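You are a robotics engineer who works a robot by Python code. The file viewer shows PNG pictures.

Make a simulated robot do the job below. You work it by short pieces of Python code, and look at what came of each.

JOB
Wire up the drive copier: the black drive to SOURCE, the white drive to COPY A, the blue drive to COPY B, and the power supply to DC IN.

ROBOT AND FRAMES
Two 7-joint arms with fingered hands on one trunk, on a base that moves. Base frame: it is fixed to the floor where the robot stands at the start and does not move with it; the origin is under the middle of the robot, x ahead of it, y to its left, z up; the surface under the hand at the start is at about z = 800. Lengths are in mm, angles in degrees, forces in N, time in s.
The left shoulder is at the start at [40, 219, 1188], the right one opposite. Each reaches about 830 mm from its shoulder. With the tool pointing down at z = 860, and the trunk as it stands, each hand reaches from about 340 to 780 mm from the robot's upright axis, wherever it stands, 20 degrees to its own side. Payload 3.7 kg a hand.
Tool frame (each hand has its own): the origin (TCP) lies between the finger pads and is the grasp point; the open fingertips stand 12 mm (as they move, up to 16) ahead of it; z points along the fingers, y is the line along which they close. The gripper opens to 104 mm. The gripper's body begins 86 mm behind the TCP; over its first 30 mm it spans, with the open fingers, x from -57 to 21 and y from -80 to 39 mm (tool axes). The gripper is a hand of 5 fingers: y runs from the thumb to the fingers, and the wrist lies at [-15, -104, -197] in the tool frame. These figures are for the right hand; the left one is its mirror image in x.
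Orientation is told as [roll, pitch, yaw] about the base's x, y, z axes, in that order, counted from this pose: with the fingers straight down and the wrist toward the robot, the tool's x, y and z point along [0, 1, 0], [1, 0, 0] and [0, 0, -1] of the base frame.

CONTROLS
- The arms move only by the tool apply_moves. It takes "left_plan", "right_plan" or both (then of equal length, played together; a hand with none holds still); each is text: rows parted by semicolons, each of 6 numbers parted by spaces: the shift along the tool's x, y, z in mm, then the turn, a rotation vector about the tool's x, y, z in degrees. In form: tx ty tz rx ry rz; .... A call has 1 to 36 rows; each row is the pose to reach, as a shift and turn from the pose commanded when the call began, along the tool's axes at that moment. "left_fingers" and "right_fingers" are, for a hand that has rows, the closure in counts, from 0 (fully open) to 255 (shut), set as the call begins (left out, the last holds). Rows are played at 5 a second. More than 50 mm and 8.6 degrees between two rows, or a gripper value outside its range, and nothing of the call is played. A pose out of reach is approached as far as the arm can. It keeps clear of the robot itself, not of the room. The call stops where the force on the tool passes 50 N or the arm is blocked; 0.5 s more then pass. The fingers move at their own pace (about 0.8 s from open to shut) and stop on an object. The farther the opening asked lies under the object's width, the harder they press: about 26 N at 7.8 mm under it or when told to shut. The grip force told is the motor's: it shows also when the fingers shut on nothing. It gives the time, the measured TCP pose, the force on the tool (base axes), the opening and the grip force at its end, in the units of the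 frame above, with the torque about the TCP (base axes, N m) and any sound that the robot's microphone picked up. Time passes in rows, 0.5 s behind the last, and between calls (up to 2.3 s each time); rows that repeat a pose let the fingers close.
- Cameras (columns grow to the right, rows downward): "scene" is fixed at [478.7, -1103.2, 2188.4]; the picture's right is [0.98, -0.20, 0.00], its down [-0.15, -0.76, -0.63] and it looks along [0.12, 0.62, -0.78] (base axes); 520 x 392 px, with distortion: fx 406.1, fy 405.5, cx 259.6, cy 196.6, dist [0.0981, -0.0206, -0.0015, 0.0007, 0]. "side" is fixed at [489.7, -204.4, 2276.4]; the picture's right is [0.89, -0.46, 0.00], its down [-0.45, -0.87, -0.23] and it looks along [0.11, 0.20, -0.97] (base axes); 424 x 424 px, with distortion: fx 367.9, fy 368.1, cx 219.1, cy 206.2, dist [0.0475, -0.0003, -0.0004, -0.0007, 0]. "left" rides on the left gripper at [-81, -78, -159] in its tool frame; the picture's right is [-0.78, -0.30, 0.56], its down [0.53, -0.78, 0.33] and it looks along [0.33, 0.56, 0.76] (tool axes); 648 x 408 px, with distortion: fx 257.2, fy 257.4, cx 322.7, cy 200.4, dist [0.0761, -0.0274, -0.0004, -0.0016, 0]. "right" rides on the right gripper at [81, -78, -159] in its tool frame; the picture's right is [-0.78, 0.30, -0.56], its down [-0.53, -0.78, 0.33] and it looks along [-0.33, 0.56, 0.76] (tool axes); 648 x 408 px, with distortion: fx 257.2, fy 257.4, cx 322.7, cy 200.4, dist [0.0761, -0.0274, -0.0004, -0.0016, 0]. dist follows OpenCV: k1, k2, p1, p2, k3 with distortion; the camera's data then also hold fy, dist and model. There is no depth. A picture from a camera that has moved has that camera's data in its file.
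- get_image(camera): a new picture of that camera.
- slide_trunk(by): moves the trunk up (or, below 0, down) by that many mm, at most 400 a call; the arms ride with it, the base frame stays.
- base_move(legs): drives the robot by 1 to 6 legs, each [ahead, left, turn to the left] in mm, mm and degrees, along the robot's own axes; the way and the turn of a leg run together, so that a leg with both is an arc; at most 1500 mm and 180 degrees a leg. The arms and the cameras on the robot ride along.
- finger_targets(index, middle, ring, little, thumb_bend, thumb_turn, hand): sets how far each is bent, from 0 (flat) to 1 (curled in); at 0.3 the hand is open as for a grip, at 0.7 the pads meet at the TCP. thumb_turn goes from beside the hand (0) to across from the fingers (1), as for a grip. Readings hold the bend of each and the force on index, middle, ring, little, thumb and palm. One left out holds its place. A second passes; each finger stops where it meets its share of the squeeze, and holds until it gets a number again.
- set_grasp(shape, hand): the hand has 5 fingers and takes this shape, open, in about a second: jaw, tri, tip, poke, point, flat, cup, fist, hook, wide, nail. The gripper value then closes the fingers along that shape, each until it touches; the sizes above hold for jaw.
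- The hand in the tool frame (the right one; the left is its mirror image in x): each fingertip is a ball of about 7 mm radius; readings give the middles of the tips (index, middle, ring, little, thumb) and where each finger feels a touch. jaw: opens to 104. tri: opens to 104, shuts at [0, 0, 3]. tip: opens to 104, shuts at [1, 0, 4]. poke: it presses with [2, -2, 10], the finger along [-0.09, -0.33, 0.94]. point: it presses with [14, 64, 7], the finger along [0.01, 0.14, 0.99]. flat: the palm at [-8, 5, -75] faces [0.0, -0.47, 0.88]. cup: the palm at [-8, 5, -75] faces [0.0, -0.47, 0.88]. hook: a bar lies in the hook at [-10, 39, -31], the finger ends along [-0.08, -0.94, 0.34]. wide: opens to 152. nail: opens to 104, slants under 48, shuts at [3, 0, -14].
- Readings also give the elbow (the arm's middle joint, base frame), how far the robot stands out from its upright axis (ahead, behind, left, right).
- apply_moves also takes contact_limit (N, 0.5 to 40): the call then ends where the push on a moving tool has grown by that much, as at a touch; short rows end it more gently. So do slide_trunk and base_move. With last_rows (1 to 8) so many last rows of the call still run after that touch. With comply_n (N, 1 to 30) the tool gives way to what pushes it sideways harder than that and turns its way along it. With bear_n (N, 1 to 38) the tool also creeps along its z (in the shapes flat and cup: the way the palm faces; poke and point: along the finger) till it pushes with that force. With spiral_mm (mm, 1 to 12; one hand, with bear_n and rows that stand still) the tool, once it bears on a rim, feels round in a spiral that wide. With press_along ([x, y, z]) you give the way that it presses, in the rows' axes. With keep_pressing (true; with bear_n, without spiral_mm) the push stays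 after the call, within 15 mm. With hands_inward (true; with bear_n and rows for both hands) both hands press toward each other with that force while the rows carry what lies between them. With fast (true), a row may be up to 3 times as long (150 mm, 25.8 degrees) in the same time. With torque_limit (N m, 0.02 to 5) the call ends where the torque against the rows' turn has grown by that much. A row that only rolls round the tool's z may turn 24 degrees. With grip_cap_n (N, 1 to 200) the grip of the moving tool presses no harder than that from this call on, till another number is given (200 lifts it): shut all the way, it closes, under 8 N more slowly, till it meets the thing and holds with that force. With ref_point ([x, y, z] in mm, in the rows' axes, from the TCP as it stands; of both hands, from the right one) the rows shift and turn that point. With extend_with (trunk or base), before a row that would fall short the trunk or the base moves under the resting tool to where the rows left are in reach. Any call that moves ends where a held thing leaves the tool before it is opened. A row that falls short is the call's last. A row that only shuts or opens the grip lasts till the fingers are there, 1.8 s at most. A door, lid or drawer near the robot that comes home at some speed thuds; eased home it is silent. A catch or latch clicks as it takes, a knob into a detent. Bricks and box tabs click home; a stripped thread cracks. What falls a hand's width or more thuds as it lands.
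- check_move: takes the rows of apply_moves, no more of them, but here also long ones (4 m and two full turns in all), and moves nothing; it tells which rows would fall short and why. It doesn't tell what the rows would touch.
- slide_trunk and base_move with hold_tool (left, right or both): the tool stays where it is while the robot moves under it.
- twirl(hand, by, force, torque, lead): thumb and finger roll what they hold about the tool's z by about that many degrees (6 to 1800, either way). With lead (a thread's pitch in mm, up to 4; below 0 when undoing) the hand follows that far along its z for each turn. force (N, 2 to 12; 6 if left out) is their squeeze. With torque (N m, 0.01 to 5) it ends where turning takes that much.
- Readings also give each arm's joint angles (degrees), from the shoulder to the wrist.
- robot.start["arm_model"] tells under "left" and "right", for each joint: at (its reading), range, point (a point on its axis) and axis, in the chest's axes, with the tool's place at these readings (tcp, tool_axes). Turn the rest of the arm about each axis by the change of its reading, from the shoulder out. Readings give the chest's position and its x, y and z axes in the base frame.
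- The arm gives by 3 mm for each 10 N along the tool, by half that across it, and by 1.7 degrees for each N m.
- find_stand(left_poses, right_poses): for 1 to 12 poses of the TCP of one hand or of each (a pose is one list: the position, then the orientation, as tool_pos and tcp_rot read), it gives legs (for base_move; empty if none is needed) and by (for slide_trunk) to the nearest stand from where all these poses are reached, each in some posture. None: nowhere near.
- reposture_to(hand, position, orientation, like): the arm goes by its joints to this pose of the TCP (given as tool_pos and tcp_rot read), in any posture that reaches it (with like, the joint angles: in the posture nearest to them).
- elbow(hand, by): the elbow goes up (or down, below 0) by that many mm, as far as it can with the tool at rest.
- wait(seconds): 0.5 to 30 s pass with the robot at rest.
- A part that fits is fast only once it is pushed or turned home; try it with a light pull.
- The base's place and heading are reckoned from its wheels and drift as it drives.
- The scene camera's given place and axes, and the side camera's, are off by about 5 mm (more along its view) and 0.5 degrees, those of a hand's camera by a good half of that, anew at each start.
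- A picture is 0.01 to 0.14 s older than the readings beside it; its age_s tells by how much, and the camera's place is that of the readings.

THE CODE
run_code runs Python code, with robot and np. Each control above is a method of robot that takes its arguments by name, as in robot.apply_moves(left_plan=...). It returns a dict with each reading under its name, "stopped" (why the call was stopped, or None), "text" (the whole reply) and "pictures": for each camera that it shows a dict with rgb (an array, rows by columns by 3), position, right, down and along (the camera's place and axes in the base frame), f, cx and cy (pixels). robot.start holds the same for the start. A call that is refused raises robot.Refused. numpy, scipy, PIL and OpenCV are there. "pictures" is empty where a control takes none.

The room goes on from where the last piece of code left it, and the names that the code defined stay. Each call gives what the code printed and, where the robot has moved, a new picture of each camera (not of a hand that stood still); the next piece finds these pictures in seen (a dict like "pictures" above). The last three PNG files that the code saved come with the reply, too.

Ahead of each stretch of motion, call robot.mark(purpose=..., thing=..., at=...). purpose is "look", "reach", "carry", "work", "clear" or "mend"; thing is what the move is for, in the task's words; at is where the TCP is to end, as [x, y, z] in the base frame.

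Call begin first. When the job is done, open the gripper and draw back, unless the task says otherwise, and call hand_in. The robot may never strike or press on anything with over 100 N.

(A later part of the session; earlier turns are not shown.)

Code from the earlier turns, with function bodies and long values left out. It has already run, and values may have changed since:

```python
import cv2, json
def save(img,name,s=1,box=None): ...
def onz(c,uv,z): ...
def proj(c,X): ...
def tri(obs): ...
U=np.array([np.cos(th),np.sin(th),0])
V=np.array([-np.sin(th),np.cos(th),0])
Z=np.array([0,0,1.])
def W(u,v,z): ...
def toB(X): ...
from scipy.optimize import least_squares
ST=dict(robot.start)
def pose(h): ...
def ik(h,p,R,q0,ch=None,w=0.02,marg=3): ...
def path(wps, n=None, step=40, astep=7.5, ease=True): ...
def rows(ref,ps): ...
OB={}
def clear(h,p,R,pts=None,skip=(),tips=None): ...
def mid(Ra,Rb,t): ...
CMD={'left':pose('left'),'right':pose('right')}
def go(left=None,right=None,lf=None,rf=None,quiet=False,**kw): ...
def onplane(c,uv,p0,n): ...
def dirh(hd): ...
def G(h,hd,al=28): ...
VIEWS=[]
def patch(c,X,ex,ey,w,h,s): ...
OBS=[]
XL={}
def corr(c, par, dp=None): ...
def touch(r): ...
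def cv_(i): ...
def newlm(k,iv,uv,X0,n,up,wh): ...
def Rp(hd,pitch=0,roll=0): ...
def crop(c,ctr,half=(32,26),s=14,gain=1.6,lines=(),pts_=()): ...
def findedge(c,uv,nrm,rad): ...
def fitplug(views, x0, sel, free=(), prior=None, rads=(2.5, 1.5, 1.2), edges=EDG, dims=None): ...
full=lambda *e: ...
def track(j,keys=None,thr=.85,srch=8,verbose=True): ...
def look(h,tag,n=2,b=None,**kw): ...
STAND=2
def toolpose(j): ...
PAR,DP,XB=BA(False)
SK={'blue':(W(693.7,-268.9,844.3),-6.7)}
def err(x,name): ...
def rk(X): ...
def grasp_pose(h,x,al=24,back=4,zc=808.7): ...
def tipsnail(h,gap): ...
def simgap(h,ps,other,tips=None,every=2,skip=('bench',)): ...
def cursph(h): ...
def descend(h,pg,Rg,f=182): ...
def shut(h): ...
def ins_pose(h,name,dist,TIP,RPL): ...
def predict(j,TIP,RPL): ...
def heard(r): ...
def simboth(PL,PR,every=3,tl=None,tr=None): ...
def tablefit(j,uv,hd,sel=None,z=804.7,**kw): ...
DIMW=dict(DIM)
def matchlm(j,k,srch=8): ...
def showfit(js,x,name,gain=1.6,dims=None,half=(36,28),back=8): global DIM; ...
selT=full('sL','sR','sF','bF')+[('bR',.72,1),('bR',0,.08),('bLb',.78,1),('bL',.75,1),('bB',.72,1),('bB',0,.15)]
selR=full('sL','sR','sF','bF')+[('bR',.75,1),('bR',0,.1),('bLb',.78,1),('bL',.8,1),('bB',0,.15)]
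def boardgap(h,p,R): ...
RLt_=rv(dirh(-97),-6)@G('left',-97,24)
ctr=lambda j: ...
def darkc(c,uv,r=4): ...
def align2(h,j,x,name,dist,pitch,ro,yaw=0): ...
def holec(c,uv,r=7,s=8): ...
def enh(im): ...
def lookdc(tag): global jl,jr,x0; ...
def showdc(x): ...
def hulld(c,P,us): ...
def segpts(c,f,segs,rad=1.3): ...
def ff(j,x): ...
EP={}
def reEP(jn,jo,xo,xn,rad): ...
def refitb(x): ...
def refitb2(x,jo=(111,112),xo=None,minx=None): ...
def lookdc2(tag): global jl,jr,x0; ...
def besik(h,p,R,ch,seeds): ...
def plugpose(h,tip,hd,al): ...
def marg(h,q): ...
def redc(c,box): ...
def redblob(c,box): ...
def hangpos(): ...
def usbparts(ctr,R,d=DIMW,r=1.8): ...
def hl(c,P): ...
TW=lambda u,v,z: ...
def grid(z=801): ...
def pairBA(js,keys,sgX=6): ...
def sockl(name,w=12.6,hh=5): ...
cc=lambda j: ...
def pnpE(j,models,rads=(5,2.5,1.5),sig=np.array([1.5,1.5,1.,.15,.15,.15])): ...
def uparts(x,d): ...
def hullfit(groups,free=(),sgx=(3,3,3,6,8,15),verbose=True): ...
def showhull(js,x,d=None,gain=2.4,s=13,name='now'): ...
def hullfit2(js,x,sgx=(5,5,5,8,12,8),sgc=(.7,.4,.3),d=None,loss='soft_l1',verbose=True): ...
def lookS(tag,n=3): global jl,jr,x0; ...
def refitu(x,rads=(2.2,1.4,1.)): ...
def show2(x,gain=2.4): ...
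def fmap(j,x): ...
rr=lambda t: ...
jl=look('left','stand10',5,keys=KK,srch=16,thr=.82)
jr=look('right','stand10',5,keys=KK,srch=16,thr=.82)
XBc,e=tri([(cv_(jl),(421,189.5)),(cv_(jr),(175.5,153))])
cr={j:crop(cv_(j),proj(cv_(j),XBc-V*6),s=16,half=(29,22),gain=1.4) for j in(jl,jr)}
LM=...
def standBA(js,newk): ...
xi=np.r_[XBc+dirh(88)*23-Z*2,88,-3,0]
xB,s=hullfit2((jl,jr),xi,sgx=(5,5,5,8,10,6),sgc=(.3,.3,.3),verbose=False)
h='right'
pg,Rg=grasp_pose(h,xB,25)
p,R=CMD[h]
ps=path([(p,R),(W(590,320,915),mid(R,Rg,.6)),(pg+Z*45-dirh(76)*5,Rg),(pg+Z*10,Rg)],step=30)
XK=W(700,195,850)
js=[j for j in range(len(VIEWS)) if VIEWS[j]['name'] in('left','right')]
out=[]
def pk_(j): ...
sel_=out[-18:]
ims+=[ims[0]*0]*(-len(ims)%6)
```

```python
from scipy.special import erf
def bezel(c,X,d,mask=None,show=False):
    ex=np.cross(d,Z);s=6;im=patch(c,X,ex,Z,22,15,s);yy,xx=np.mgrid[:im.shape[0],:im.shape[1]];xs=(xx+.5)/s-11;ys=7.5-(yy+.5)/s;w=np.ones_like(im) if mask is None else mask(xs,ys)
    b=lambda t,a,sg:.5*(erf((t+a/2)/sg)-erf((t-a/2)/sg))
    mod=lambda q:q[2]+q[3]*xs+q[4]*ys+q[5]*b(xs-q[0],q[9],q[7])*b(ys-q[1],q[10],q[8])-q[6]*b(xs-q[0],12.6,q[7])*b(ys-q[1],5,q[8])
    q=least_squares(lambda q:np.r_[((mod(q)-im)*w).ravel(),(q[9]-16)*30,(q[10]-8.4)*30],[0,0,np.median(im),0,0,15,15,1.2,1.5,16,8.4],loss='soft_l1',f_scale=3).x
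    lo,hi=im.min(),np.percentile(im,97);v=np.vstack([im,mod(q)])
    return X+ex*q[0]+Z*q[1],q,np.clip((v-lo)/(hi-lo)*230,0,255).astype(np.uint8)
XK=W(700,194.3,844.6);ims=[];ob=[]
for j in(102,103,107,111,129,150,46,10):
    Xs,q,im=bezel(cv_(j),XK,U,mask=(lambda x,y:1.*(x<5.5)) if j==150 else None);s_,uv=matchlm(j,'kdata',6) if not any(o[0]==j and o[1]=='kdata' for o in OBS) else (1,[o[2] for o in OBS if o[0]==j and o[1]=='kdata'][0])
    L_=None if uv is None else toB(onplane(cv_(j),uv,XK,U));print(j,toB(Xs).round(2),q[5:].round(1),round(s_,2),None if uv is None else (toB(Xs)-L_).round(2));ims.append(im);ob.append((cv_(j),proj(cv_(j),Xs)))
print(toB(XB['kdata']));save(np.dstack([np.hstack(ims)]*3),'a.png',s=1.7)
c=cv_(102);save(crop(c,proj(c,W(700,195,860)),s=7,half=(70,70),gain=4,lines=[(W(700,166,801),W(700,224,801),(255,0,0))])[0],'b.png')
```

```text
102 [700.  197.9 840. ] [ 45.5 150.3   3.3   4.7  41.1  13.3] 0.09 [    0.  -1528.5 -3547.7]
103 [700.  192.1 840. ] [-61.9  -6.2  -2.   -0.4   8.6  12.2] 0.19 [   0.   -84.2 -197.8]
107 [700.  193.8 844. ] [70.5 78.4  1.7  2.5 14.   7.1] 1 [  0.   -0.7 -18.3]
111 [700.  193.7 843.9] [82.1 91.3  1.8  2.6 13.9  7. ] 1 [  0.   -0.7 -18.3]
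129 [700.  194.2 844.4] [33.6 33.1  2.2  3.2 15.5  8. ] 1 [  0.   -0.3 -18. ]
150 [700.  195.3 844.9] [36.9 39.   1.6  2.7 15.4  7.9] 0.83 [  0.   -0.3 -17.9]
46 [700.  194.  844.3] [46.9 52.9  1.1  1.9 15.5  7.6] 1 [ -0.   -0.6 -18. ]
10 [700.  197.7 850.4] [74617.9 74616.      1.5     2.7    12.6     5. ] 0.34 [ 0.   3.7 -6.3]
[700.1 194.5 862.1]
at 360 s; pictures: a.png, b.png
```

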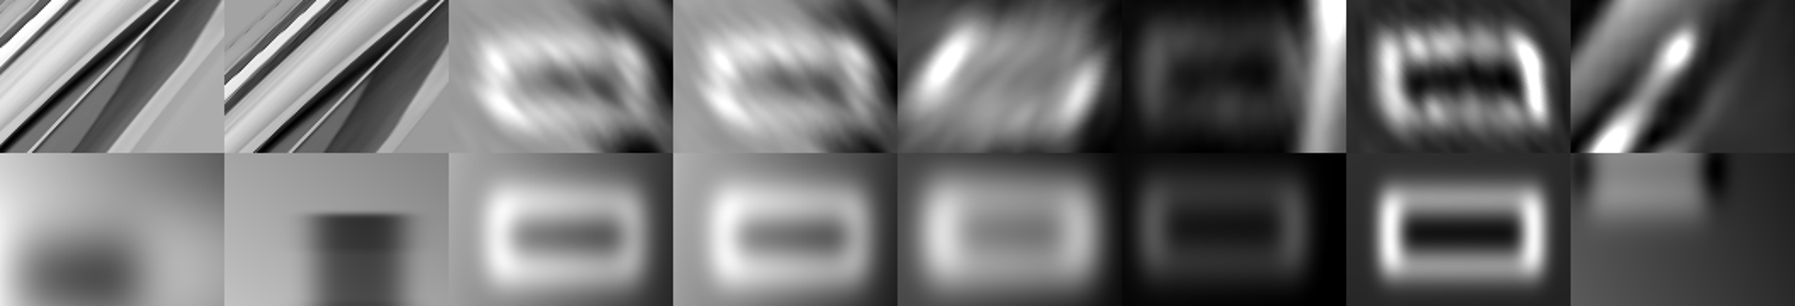

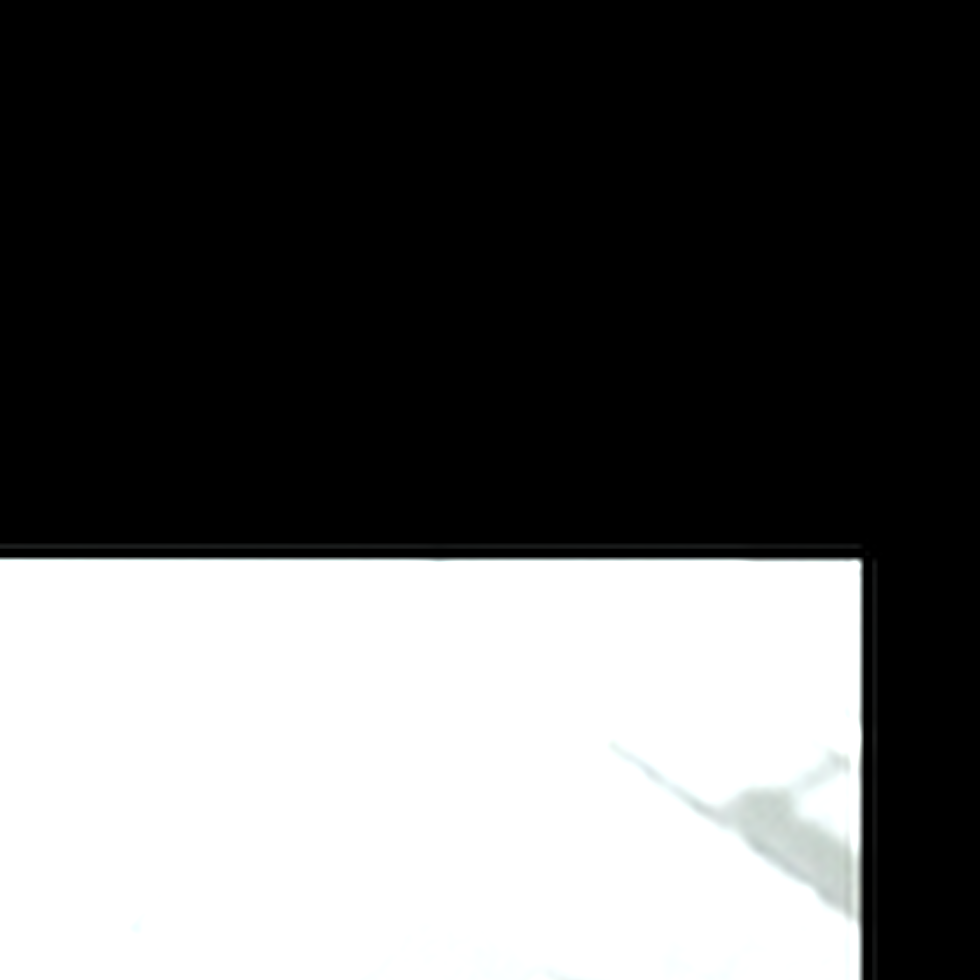

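```python
def edgehd(j,A,B,z):
    c=cv_(j);ua,ub=proj(c,A),proj(c,B);tg=(ub-ua)/np.linalg.norm(ub-ua);n=np.array([-tg[1],tg[0]]);P=[]
    for t in np.linspace(0,1,14):
        u,g=findedge(c,ua+(ub-ua)*t,n,5);P.append(np.r_[toB(onz(c,u,z))[:2],g])
    P=np.array(P);k=np.polyfit(P[:,0],P[:,1],1);print(j,round(np.degrees(np.arctan(k[0])),1),np.polyval(k,700).round(1),np.std(P[:,1]-np.polyval(k,P[:,0])).round(2),P[:,2].mean().round(2))
edgehd(129,W(708,168,801),W(770,168,801),801);edgehd(148,W(708,168,801),W(745,168,801),801);edgehd(105,W(706,221,801),W(735,221,801),801);edgehd(10,W(708,168,801),W(790,168,801),801)
ims=[crop(cv_(j),proj(cv_(j),W(730,185,830)),s=6,half=(52,52),gain=3,lines=[(W(700,v,801),W(826,v,801),(255,0,0)) for v in(167,221)]+[(W(700,167,801),W(700,221,801),(255,0,0))])[0] for j in(129,105,10)]
save(np.hstack(ims),'b.png')
robot.mark(purpose='reach',thing='red cable free plug',at=[float(v) for v in pg])
r=go(right=ps,rf=182);print(touch(r))
KK=['ofan','pfan','kdata','pl2','g1','g2','g3','g4','g5']
jl=look('left','rB_hover',3,keys=KK);jr=look('right','rB_hover',3,keys=KK,thr=.8)
c=cv_(jr);xB2=tablefit(jr,proj(c,xB[:3]-dirh(xB[3])*23+Z*4.9),xB[3],sel=selT,dims=DIMW)
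showfit([jr,jl],xB2,None,dims=DIMW,gain=1.4,back=16)
```

```text
129 -5.3 171.1 1.82 2.18
148 0.1 165.7 4.05 1.35
105 3.0 224.5 1.79 1.02
10 0.1 169.1 1.47 1.27
t 363.3 stopped: None
  right uvz [623.3 403.1 803.7] {'tcp_rot': [25.2, 0.2, -2.7], 'contact_force': [0.7, 0.6, 0.2], 'torque': [-0.03, 0.0, 0.0], 'finger_gap': 29.2, 'finger_force': 0.0, 'finger forces': [0.0, 0.1, 0.1, 0.0, 0.0, 0.0], 'joint angles': [38.3, -1.1, -53.3, 73.6, 2.9, -63.2, 78.2]}
   ["right joints allow a turn about the tool's z of: [40.0, -50.0]"]
[]
151 rB_hover left ['ofan 0.99', 'kdata 1.00', 'pl2 0.95', 'g1 0.82-', 'g2 0.99', 'g3 0.78-', 'g4 0.80-', 'g5 0.99']
  pnp 151 [-0.25  0.33  0.46 -0.06  0.04 -0.04] {'ofan': 0.2, 'kdata': 0.19, 'pl2': 0.06, 'g2': 0.07, 'g5': 0.05}
152 rB_hover right ['kdata 0.96', 'pl2 0.92']
  pnp 152 [-0.34  0.52 -0.08  0.07  0.03 -0.07] {'kdata': 0.1, 'pl2': 0.09}
tip [636.53 426.62 806.95] hpr [77.67 -0.01 -0.02] {} sd [0.36 0.08 0.79 0.38 0.1  0.11] 
  res {'0sL': 0.21, '0sR': -0.11, '0sF': -0.19, '0bF': 0.23, '0bR': -0.07, '0bLb': -0.28, '0bL': 0.28, '0bB': -0.08}
at 363 s; pictures: scene, right, side, b.png, a.png
```

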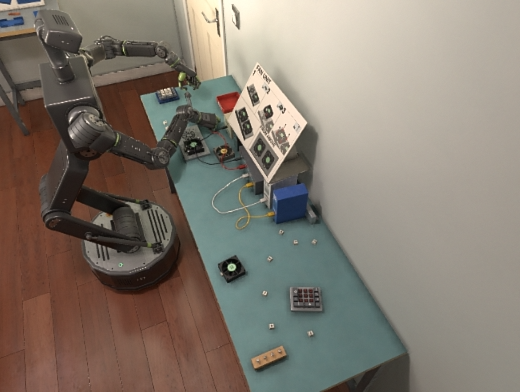

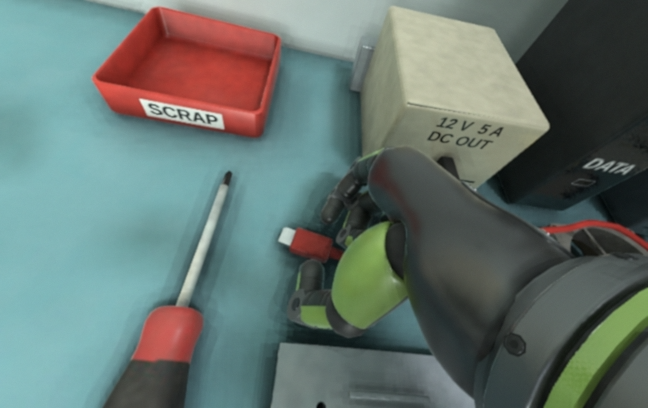

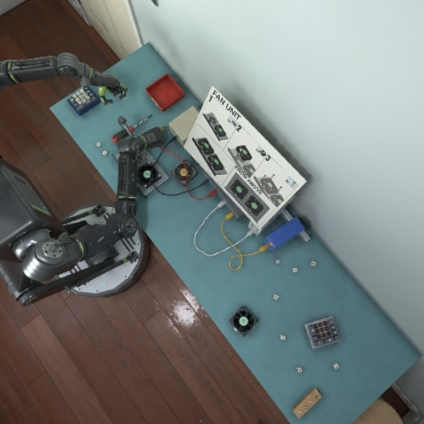

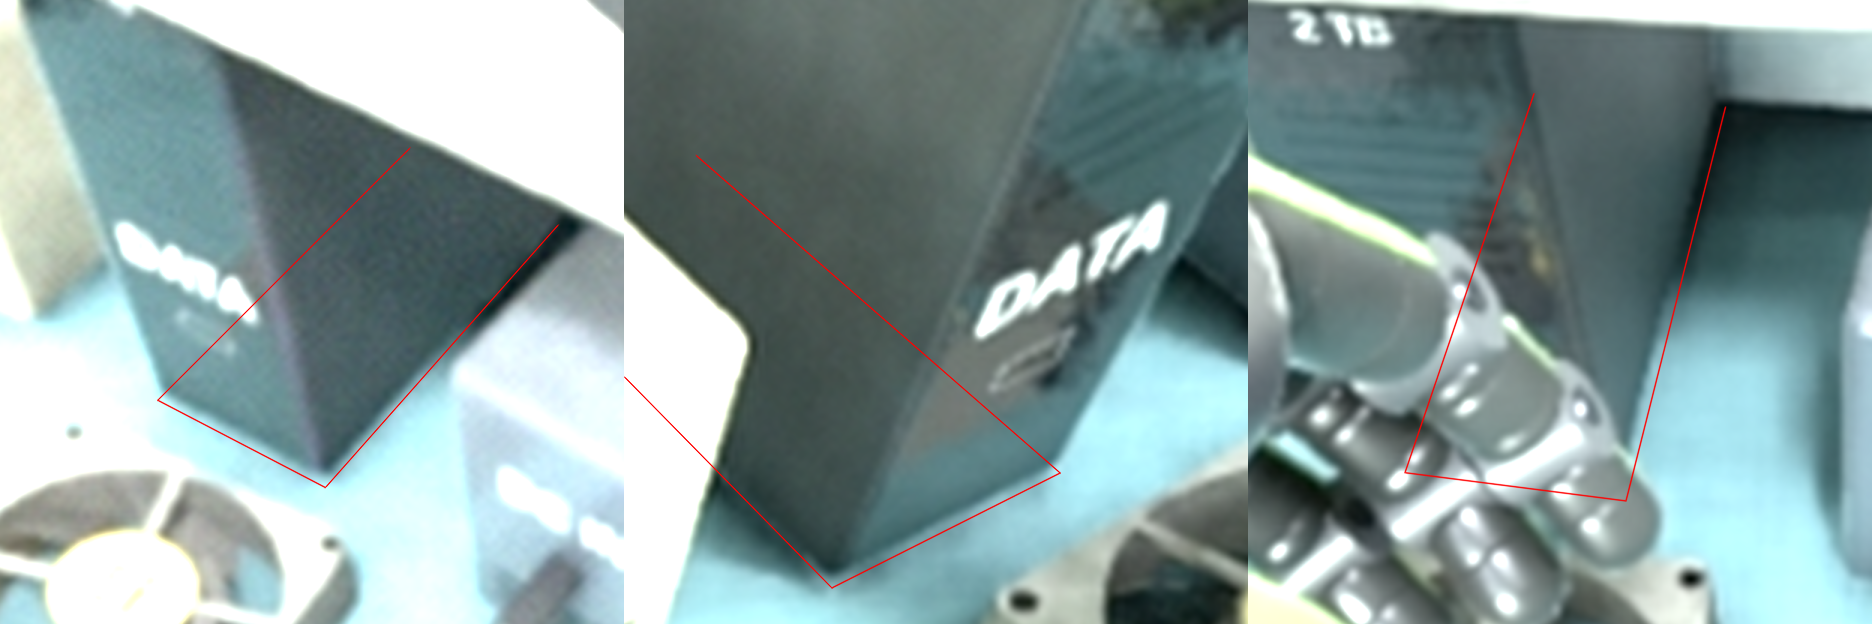

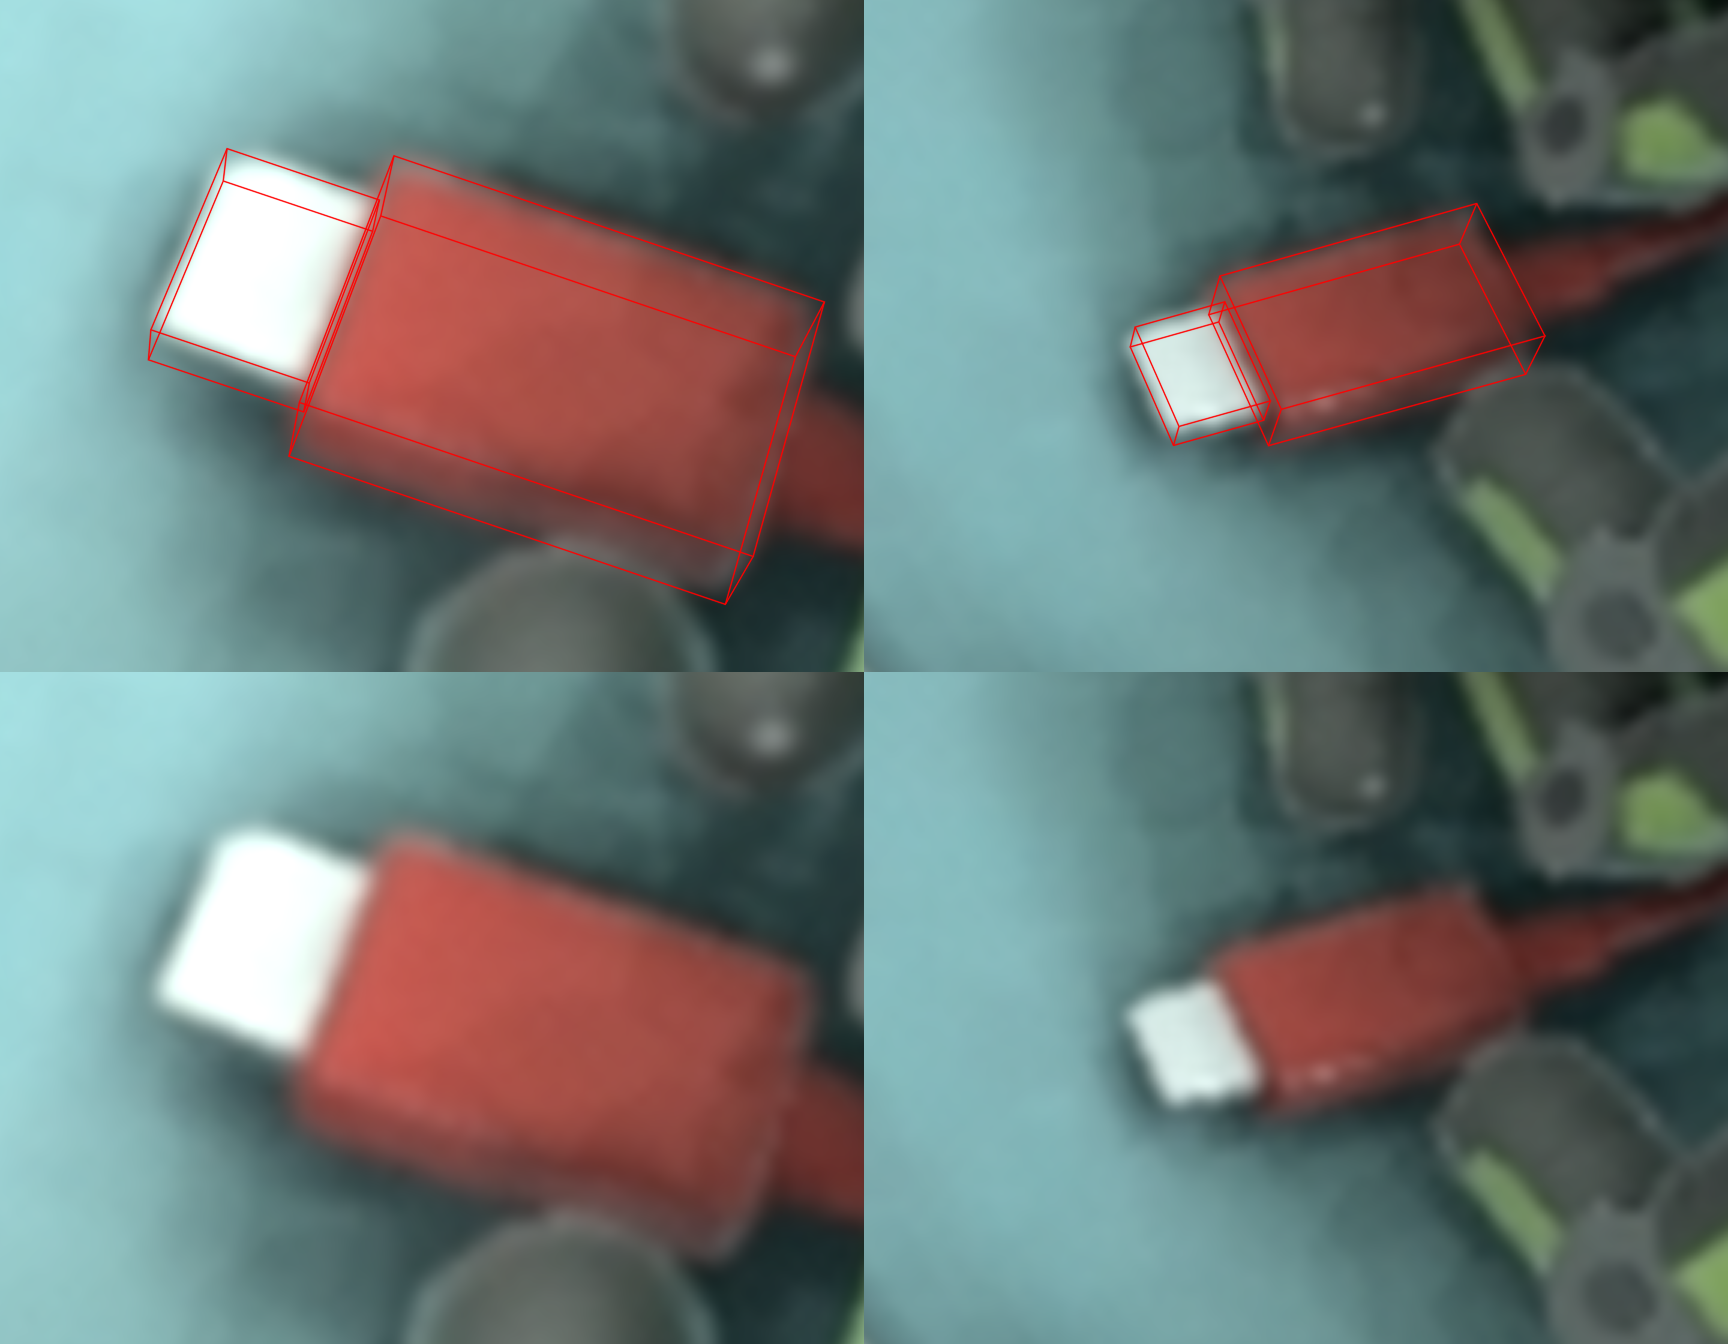

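```python
xB3=np.r_[W(637.3,426.3,804.7),77.4,0,0];pg,Rg=grasp_pose(h,xB3,25);print(toB(pg+Z*10-pose(h)[0]),toB(pg+Z*10-CMD[h][0]))
r=descend(h,pg,Rg);r=shut(h)
jl=look('left','rB_grip',3,keys=KK);jr=look('right','rB_grip',5,keys=KK,thr=.8)
xB4=fitplug([cv_(jr),cv_(jl)],xB3,[selR,full('sF','sL','sR','bF')+[('bR',.7,1),('bLb',.7,1)]],prior=(xB3,[3,3,1,5,3,3]),dims=DIMW);showfit([jr,jl],xB4,None,dims=DIMW,gain=1.4,back=16)
pt,Rt_=toolpose(jr);TIPr=Rt_.T@(xB4[:3]-pt);RPLr=Rt_.T@Rp(*xB4[3:6]);print(TIPr)
```

```text
[-1.   0.9  0.2] [-0.3  0.7  0. ]
t 365.0 stopped: stopped in row 6 (right hand): the force on the tool changed by as much as was asked; the commanded pose now lies on the row's line, as far along as the tool got
  right uvz [623.  403.6 794.2] {'tcp_rot': [25.0, -0.3, -1.7], 'contact_force': [-0.1, 0.4, 1.3], 'torque': [0.0, 0.03, 0.05], 'finger_gap': 29.6, 'finger_force': 0.1, 'finger forces': [0.2, 0.0, 0.0, 0.0, 0.7, 0.0], 'joint angles': [38.0, -1.2, -53.5, 72.1, 2.7, -61.0, 77.4]}
   ["right joints allow a turn about the tool's z of: [30.0, -50.0]", "stopped in row 6 (right hand): the force on the tool changed by as much as was asked; the commanded pose now lies on the row's line, as far along as the tool got"]
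[[1.9, 22.3, -14.0], [-7.5, -3.3, -46.8], [-24.7, -6.9, -56.0], [-36.3, -7.3, -62.3], [2.8, -22.6, -15.1]] ['right_touch: [-, -, -, -, [-3.2, -25.0, -6.2]]']
[0.9, 0.0, 0.1, 0.0, 1.2, 0.1] ['right_touch: [[-3.6, 16.8, -7.0], -, -, -, [-2.9, -24.7, -7.1]]']
t 367.1 stopped: None
  right uvz [622.6 404.2 794. ] {'tcp_rot': [25.0, -0.4, -1.7], 'contact_force': [-0.4, -0.6, 3.8], 'torque': [-0.01, -0.06, 0.01], 'finger_gap': 10.4, 'finger_force': 25.9, 'finger forces': [25.2, 0.0, 0.0, 0.0, 23.7, 0.1], 'joint angles': [37.9, -1.2, -53.6, 72.0, 2.5, -60.8, 77.5]}
   ["right joints allow a turn about the tool's z of: [30.0, -50.0]"]
[[2.9, 11.5, -13.1], [-7.9, -2.3, -51.1], [-25.0, -7.0, -58.3], [-36.6, -7.7, -65.4], [2.3, -15.5, -14.6]] ['right_touch: [[-1.3, 7.9, -8.0], -, -, -, [0.8, -9.7, -10.7]]']
153 rB_grip left ['ofan 0.99', 'kdata 0.99', 'pl2 0.97', 'g1 0.81-', 'g2 0.99', 'g3 0.80-', 'g4 0.79-', 'g5 1.00']
  pnp 153 [-0.38  0.38  0.8  -0.08  0.04 -0.04] {'ofan': 0.22, 'kdata': 0.2, 'pl2': 0.07, 'g2': 0.05, 'g5': 0.09}
154 rB_grip right ['kdata 0.93', 'pl2 0.99']
  pnp 154 [-0.31 -0.26 -0.14  0.07  0.03 -0.08] {'kdata': 0.08, 'pl2': 0.06}
tip [637.97 427.15 803.82] hpr [74.63 -3.26 -2.35] {} sd [0.24 0.11 0.48 0.74 1.38 1.03] 
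  res {'0sL': 0.07, '0sR': -0.21, '0sF': -0.03, '0bF': -0.05, '0bR': -0.15, '0bLb': 0.18, '0bL': 0.06, '0bB': -1.32, '1sF': 0.0, '1sL': 0.7, '1sR': 0.06, '1bF': 0.44, '1bR': 0.08, '1bLb': 0.2}
[26.8  0.4  1.1]
at 367 s; pictures: scene, right, side, a.png
```

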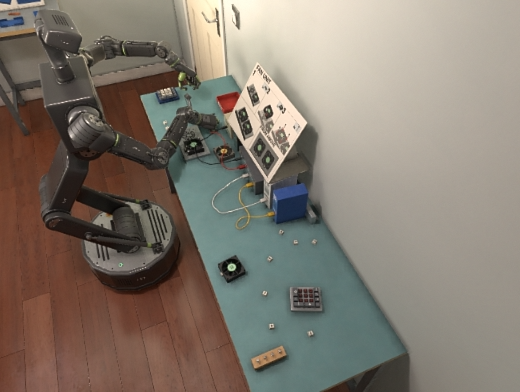

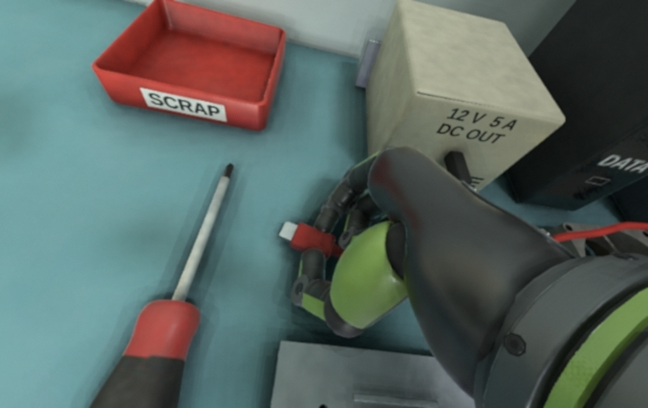

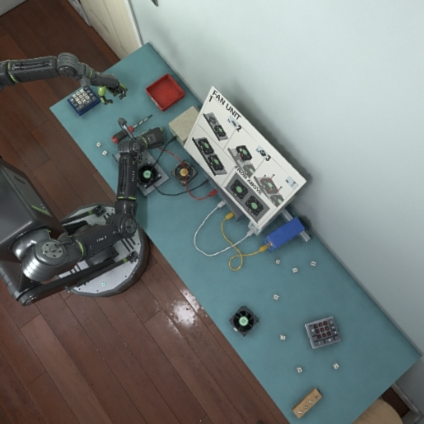

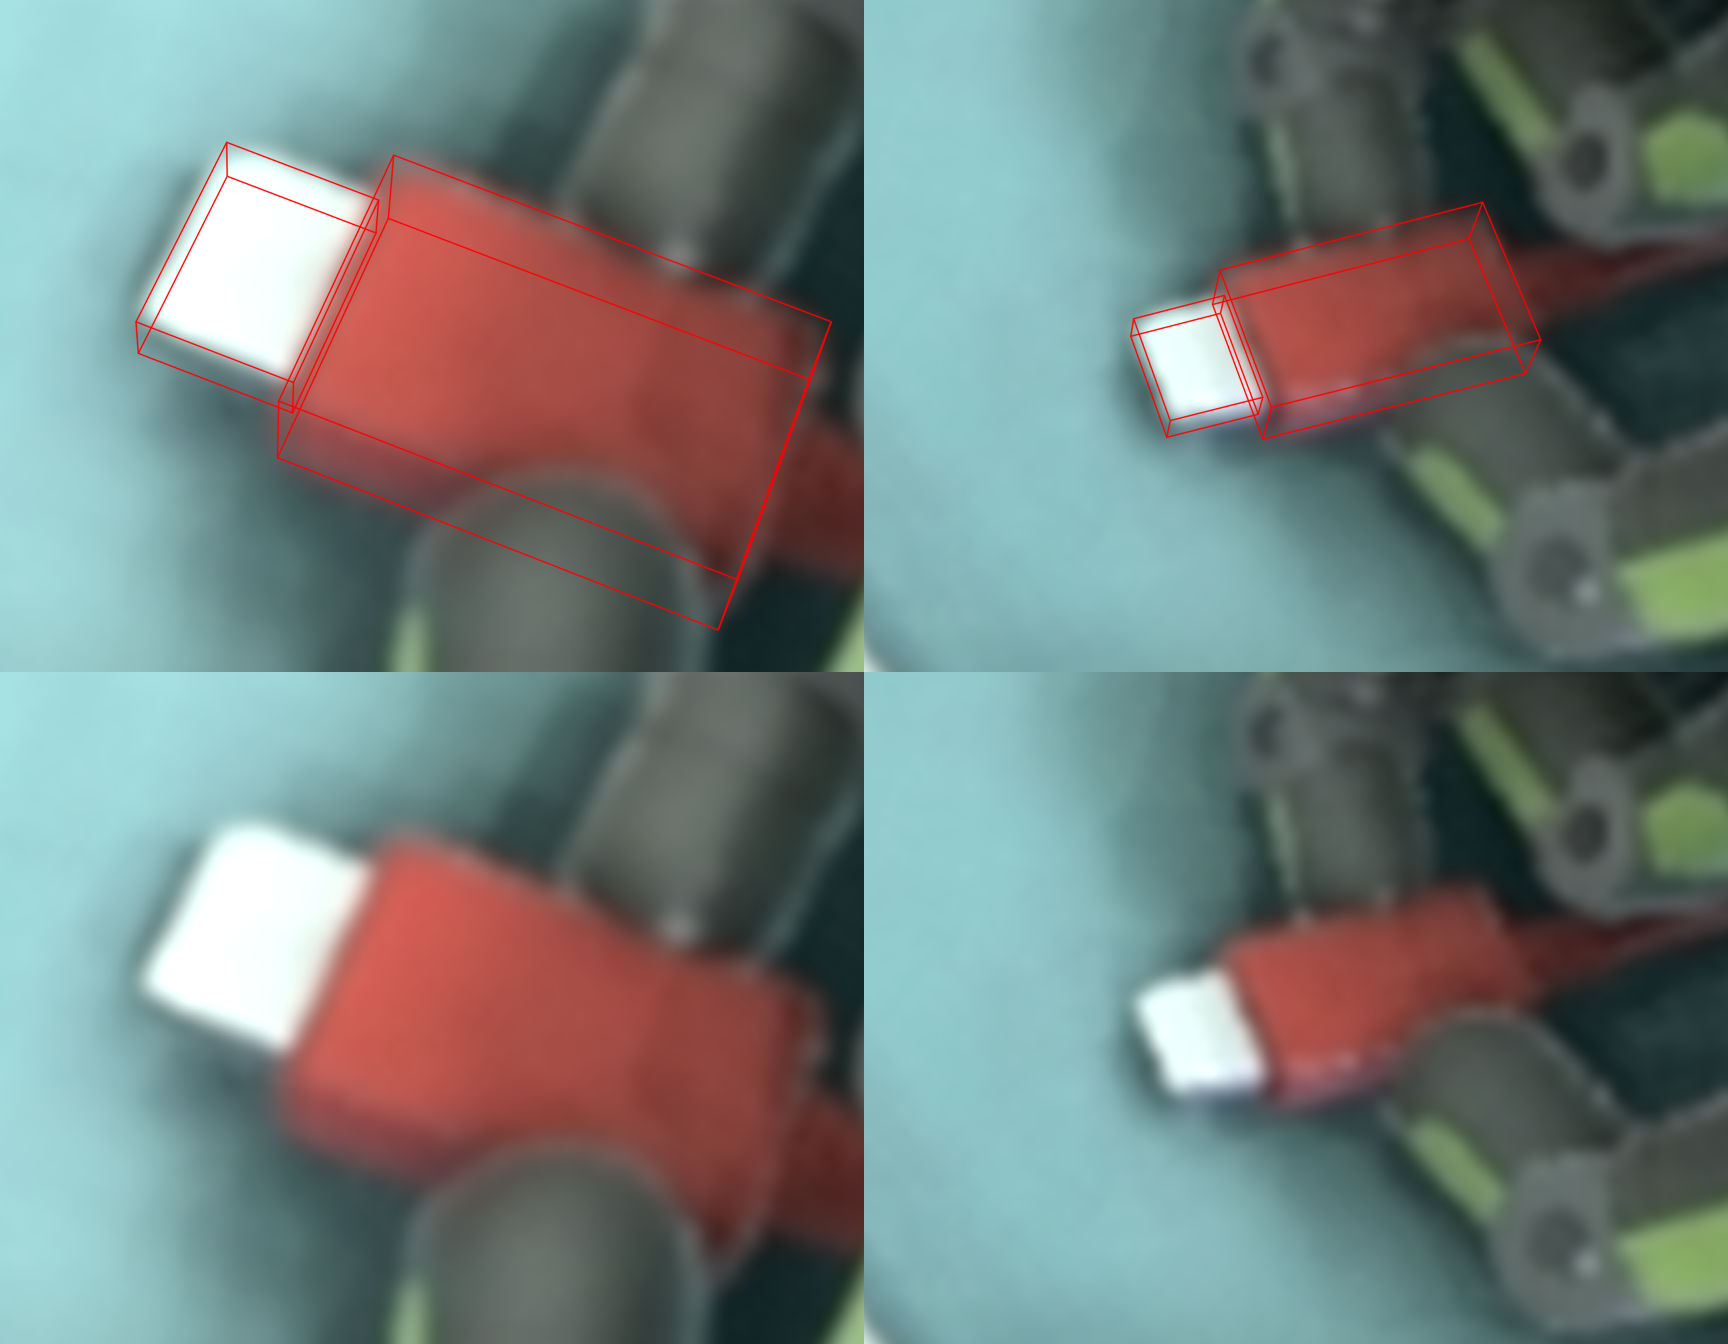

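```python
ob=[(cv_(j),proj(cv_(j),bezel(cv_(j),XK,U)[0])) for j in(152,154,111,129,46)]
for j in(152,154): print(j,toB(bezel(cv_(j),XK,U)[0]).round(2),toB(onplane(cv_(j),[o[2] for o in OBS if o[0]==j and o[1]=='kdata'][0],XK,U)).round(2))
print(toB(tri(ob)[0]),tri(ob)[1])
SK['now']=(W(700.1,194.1,844.2),0.3)
p,R=CMD[h];pp,Rpre=ins_pose(h,'now',10,TIPr,RPLr);dd=dirh(0);bk=-dirh(77)
RW=lambda hd:G(h,hd,26)
wp=[(p+Z*16+bk*3,R),(W(600,378,875),RW(72)),(W(530,330,925),RW(52)),(W(497,265,930),RW(28)),(W(530,212,912),RW(8)),(pp-dd*55+Z*30,Rpre),(pp-dd*16+Z*4,Rpre),(pp,Rpre)]
PR=[(p+Z*7,R),(p+Z*16+bk*3,R)]+path(wp,step=24,astep=6)
pl,Rl=CMD['left'];LO=(W(598,535,892),RLt_);PL=[(pl,Rl)]*8+path([(pl,Rl),LO],n=8);PL+=[PL[-1]]*(len(PR)-len(PL));print(len(PR),toB(pp))
simboth(PL,PR,3,tipsnail('left',26),tipsnail(h,11));print(robot.check_move(left_plan=rows(CMD['left'],PL),right_plan=rows(CMD[h],PR))['text'][:60])
```

```text
152 [700.  193.9 844. ] [700.  194.8 862.3]
154 [700.  194.  844.1] [700.  194.7 862.2]
[699.9 194.1 844.3] [0.2 0.1 0.1 0.2 0.1]
26 [655.5 194.7 832.4]
r 0 [623. 404. 801.] [ 38.  -1. -53.  73.   3. -61.  77.] err0 ('lead', np.float64(9.1), 3) other None
r 3 [614. 391. 845.] [ 38.   1. -52.  83.   4. -71.  78.] err0 ('lead', np.float64(23.5), 27) other None
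r 6 [583. 367. 893.] [ 36.   3. -50.  97.  -1. -87.  84.] err0 ('lead', np.float64(52.7), 25) other None
r 9 [533. 334. 924.] [  33.    2.  -51.  111.  -11. -105.   92.] err0 ('pfan', np.float64(83.1), 21) other None
r 12 [506. 290. 929.] [  20.   -7.  -43.  116.  -33. -112.   86.] err0 ('pfan', np.float64(88.1), 21) other None
r 15 [501. 244. 927.] [  14.  -14.  -35.  116.  -50. -112.   86.] err0 ('pfan', np.float64(85.8), 21) other None
r 18 [539. 209. 907.] [  18.  -15.  -28.  105.  -52. -110.   95.] err0 ('pfan', np.float64(68.6), 21) other None
r 21 [593. 196. 868.] [  23.  -15.  -22.   91.  -49. -101.  105.] err0 ('pfan', np.float64(33.8), 22) other None
r 24 [645. 195. 835.] [ 30. -15. -18.  74. -46. -93. 112.] err0 ('oldfan', np.float64(5.5), 25) other None
r 25 [655. 195. 832.] [ 32. -15. -17.  70. -45. -91. 113.] err0 ('oldfan', np.float64(3.2), 25) other None
l 0 [578. 543. 926.] [ 49.  58. -51.  99.  75. -58.  34.] err0 ('driver', np.float64(106.4), 12) other 101
l 3 [578. 543. 926.] [ 49.  58. -51.  99.  75. -58.  34.] err0 ('driver', np.float64(106.4), 12) other 111
l 6 [578. 543. 926.] [ 49.  58. -51.  99.  75. -58.  34.] err0 ('driver', np.float64(106.4), 12) other 101
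l 9 [583. 541. 919.] [ 49.  57. -51.  97.  74. -58.  33.] err0 ('driver', np.float64(98.3), 12) other 118
l 12 [591. 538. 904.] [ 49.  55. -52.  95.  73. -57.  32.] err0 ('driver', np.float64(83.2), 12) other 147
l 15 [598. 535. 892.] [ 49.  53. -52.  92.  72. -56.  32.] err0 ('driver', np.float64(71.5), 12) other 176
l 18 [598. 535. 892.] [ 49.  53. -52.  92.  72. -56.  32.] err0 ('driver', np.float64(71.5), 12) other 186
l 21 [598. 535. 892.] [ 49.  53. -52.  92.  72. -56.  32.] err0 ('driver', np.float64(71.5), 12) other 183
l 24 [598. 535. 892.] [ 49.  53. -52.  92.  72. -56.  32.] err0 ('driver', np.float64(71.5), 12) other 187
l 25 [598. 535. 892.] [ 49.  53. -52.  92.  72. -56.  32.] err0 ('driver', np.float64(71.5), 12) other 188
right hand would fall short: row 17, 18, 19 (row 17: joint 6
at 367 s; pictures: scene, side
```

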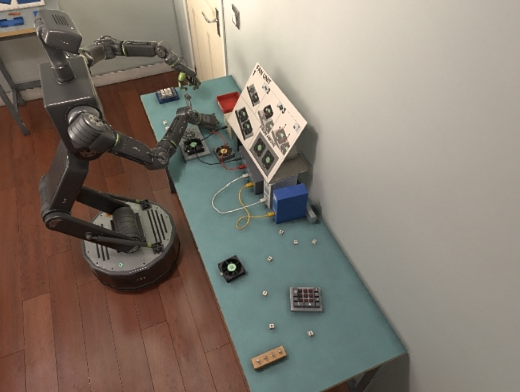

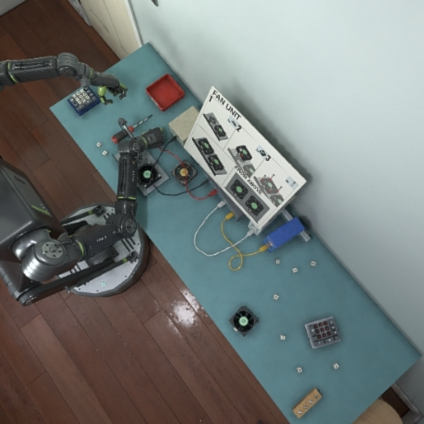

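```python
xq=xB4.copy();xq[4]=-.5;xq[5]=-1;TIPr=Rt_.T@(xq[:3]+Z*1.2-pt);RPLr=Rt_.T@Rp(*xq[3:6]);pp,Rpre=ins_pose(h,'now',10,TIPr,RPLr)
wp=[(p+Z*16+bk*3,R),(W(600,378,872),G(h,73,27)),(W(535,330,912),G(h,58,32)),(W(510,268,915),G(h,38,35)),(W(542,215,900),G(h,18,33)),(pp-dd*52+Z*30,G(h,5,28)),(pp-dd*16+Z*5,Rpre),(pp,Rpre)]
PR=[(p+Z*7,R),(p+Z*16+bk*3,R)]+path(wp,step=24,astep=6)
PL=[(pl,Rl)]*8+path([(pl,Rl),LO],n=8);PL+=[PL[-1]]*(len(PR)-len(PL));print(len(PR),toB(pp))
simgap(h,PR,None,tipsnail(h,11),every=3);ck=robot.check_move(left_plan=rows(CMD['left'],PL),right_plan=rows(CMD[h],PR))['text'];print(ck[:100]);assert ck.startswith('every')
robot.mark(purpose='carry',thing='red cable plug to the black drive',at=[float(v) for v in pp])
r=go(left=PL,right=PR);print(heard(r),touch(r))
jl=look('left','blk_pre',5,keys=KK);jr=look('right','blk_pre',4,keys=KK+['wtail'],thr=.8)
x0=predict(jr,TIPr,RPLr);err(x0,'now')
CT={j:proj(cv_(j),x0[:3]-Rp(*x0[3:6])[:,0]*18) for j in(jr,jl)};cr={j:crop(cv_(j),CT[j],s=13,half=(36,28),gain=2.4) for j in(jr,jl)}
save(np.vstack([showhull((jr,jl),x0),np.hstack([cr[jr][0],cr[jl][0]])]),'a.png')
```

```text
24 [655.  194.4 832.4]
r 0 [623. 404. 801.] [ 38.  -1. -53.  73.   3. -61.  77.] err0 ('lead', np.float64(9.1), 3) other None
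r 3 [613. 391. 845.] [ 38.   2. -51.  83.   4. -70.  78.] err0 ('lead', np.float64(23.1), 27) other None
r 6 [580. 364. 890.] [ 34.   5. -49.  99.  -0. -83.  84.] err0 ('lead', np.float64(46.6), 25) other None
r 9 [533. 326. 912.] [ 27.   7. -49. 115. -10. -95.  93.] err0 ('pfan', np.float64(66.0), 25) other None
r 12 [512. 275. 915.] [  22.    8.  -49.  122.  -21. -104.  102.] err0 ('pfan', np.float64(66.2), 25) other None
r 15 [527. 227. 907.] [  22.    7.  -45.  117.  -28. -111.  108.] err0 ('pfan', np.float64(62.1), 21) other None
r 18 [573. 202. 882.] [  27.    2.  -40.  101.  -29. -111.  114.] err0 ('pfan', np.float64(45.5), 26) other None
r 21 [628. 194. 843.] [  34.   -4.  -36.   78.  -28. -105.  120.] err0 ('oldfan', np.float64(16.0), 21) other None
r 23 [655. 194. 832.] [  39.   -6.  -34.   68.  -27. -100.  121.] err0 ('oldfan', np.float64(5.4), 21) other None
every row is in reach
left fingertips at the last pose, as now bent (base frame): [[504.0, 645.0, 90
t 372.7 stopped: None
  left uvz [596.9 535.6 892.3] {'tcp_rot': [-24.2, 5.9, 3.7], 'contact_force': [-0.8, 0.3, -0.2], 'torque': [-0.02, -0.02, 0.0], 'finger_gap': 26.5, 'finger_force': 0.0, 'finger forces': [0.1, 0.0, 0.0, 0.0, 0.1, 0.0], 'joint angles': [48.1, 53.6, -51.9, 93.1, 72.9, -55.5, 31.1]}
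  right uvz [654.8 194.6 830.8] {'tcp_rot': [25.3, 0.4, -76.1], 'contact_force': [0.5, -0.2, -0.6], 'torque': [0.02, 0.03, 0.0], 'finger_gap': 8.9, 'finger_force': 12.0, 'finger forces': [14.3, 0.0, 0.1, 0.1, 14.2, 0.0], 'joint angles': [41.8, -1.5, -42.6, 68.2, -18.0, -103.1, 126.5]}
   ["left joints allow a turn about the tool's z of: [100.0, -150.0]", "right joints allow a turn about the tool's z of: [70.0, -360.0]"]
[] ['right_touch: [[2.5, 7.2, -10.1], -, -, -, [1.3, -10.1, -11.4]]']
155 blk_pre left ['kdata 0.96', 'pl2 0.95', 'g1 0.99', 'g2 0.99', 'g3 0.91', 'g5 1.00']
  pnp 155 [-1.    0.8  -0.77 -0.03 -0.13 -0.18] {'kdata': 0.27, 'pl2': 0.14, 'g1': 0.05, 'g2': 0.25, 'g3': 0.21, 'g5': 0.1}
156 blk_pre right ['kdata 0.90']
  pnp 156 [ 0.09  0.31 -0.11  0.02 -0.    0.01] {'kdata': 0.01}
now along -10.12 left -0.17 up -2.84  dyaw 0.2 pitch -0.2 roll -0.4
at 373 s; pictures: scene, right, left, side, a.png
```

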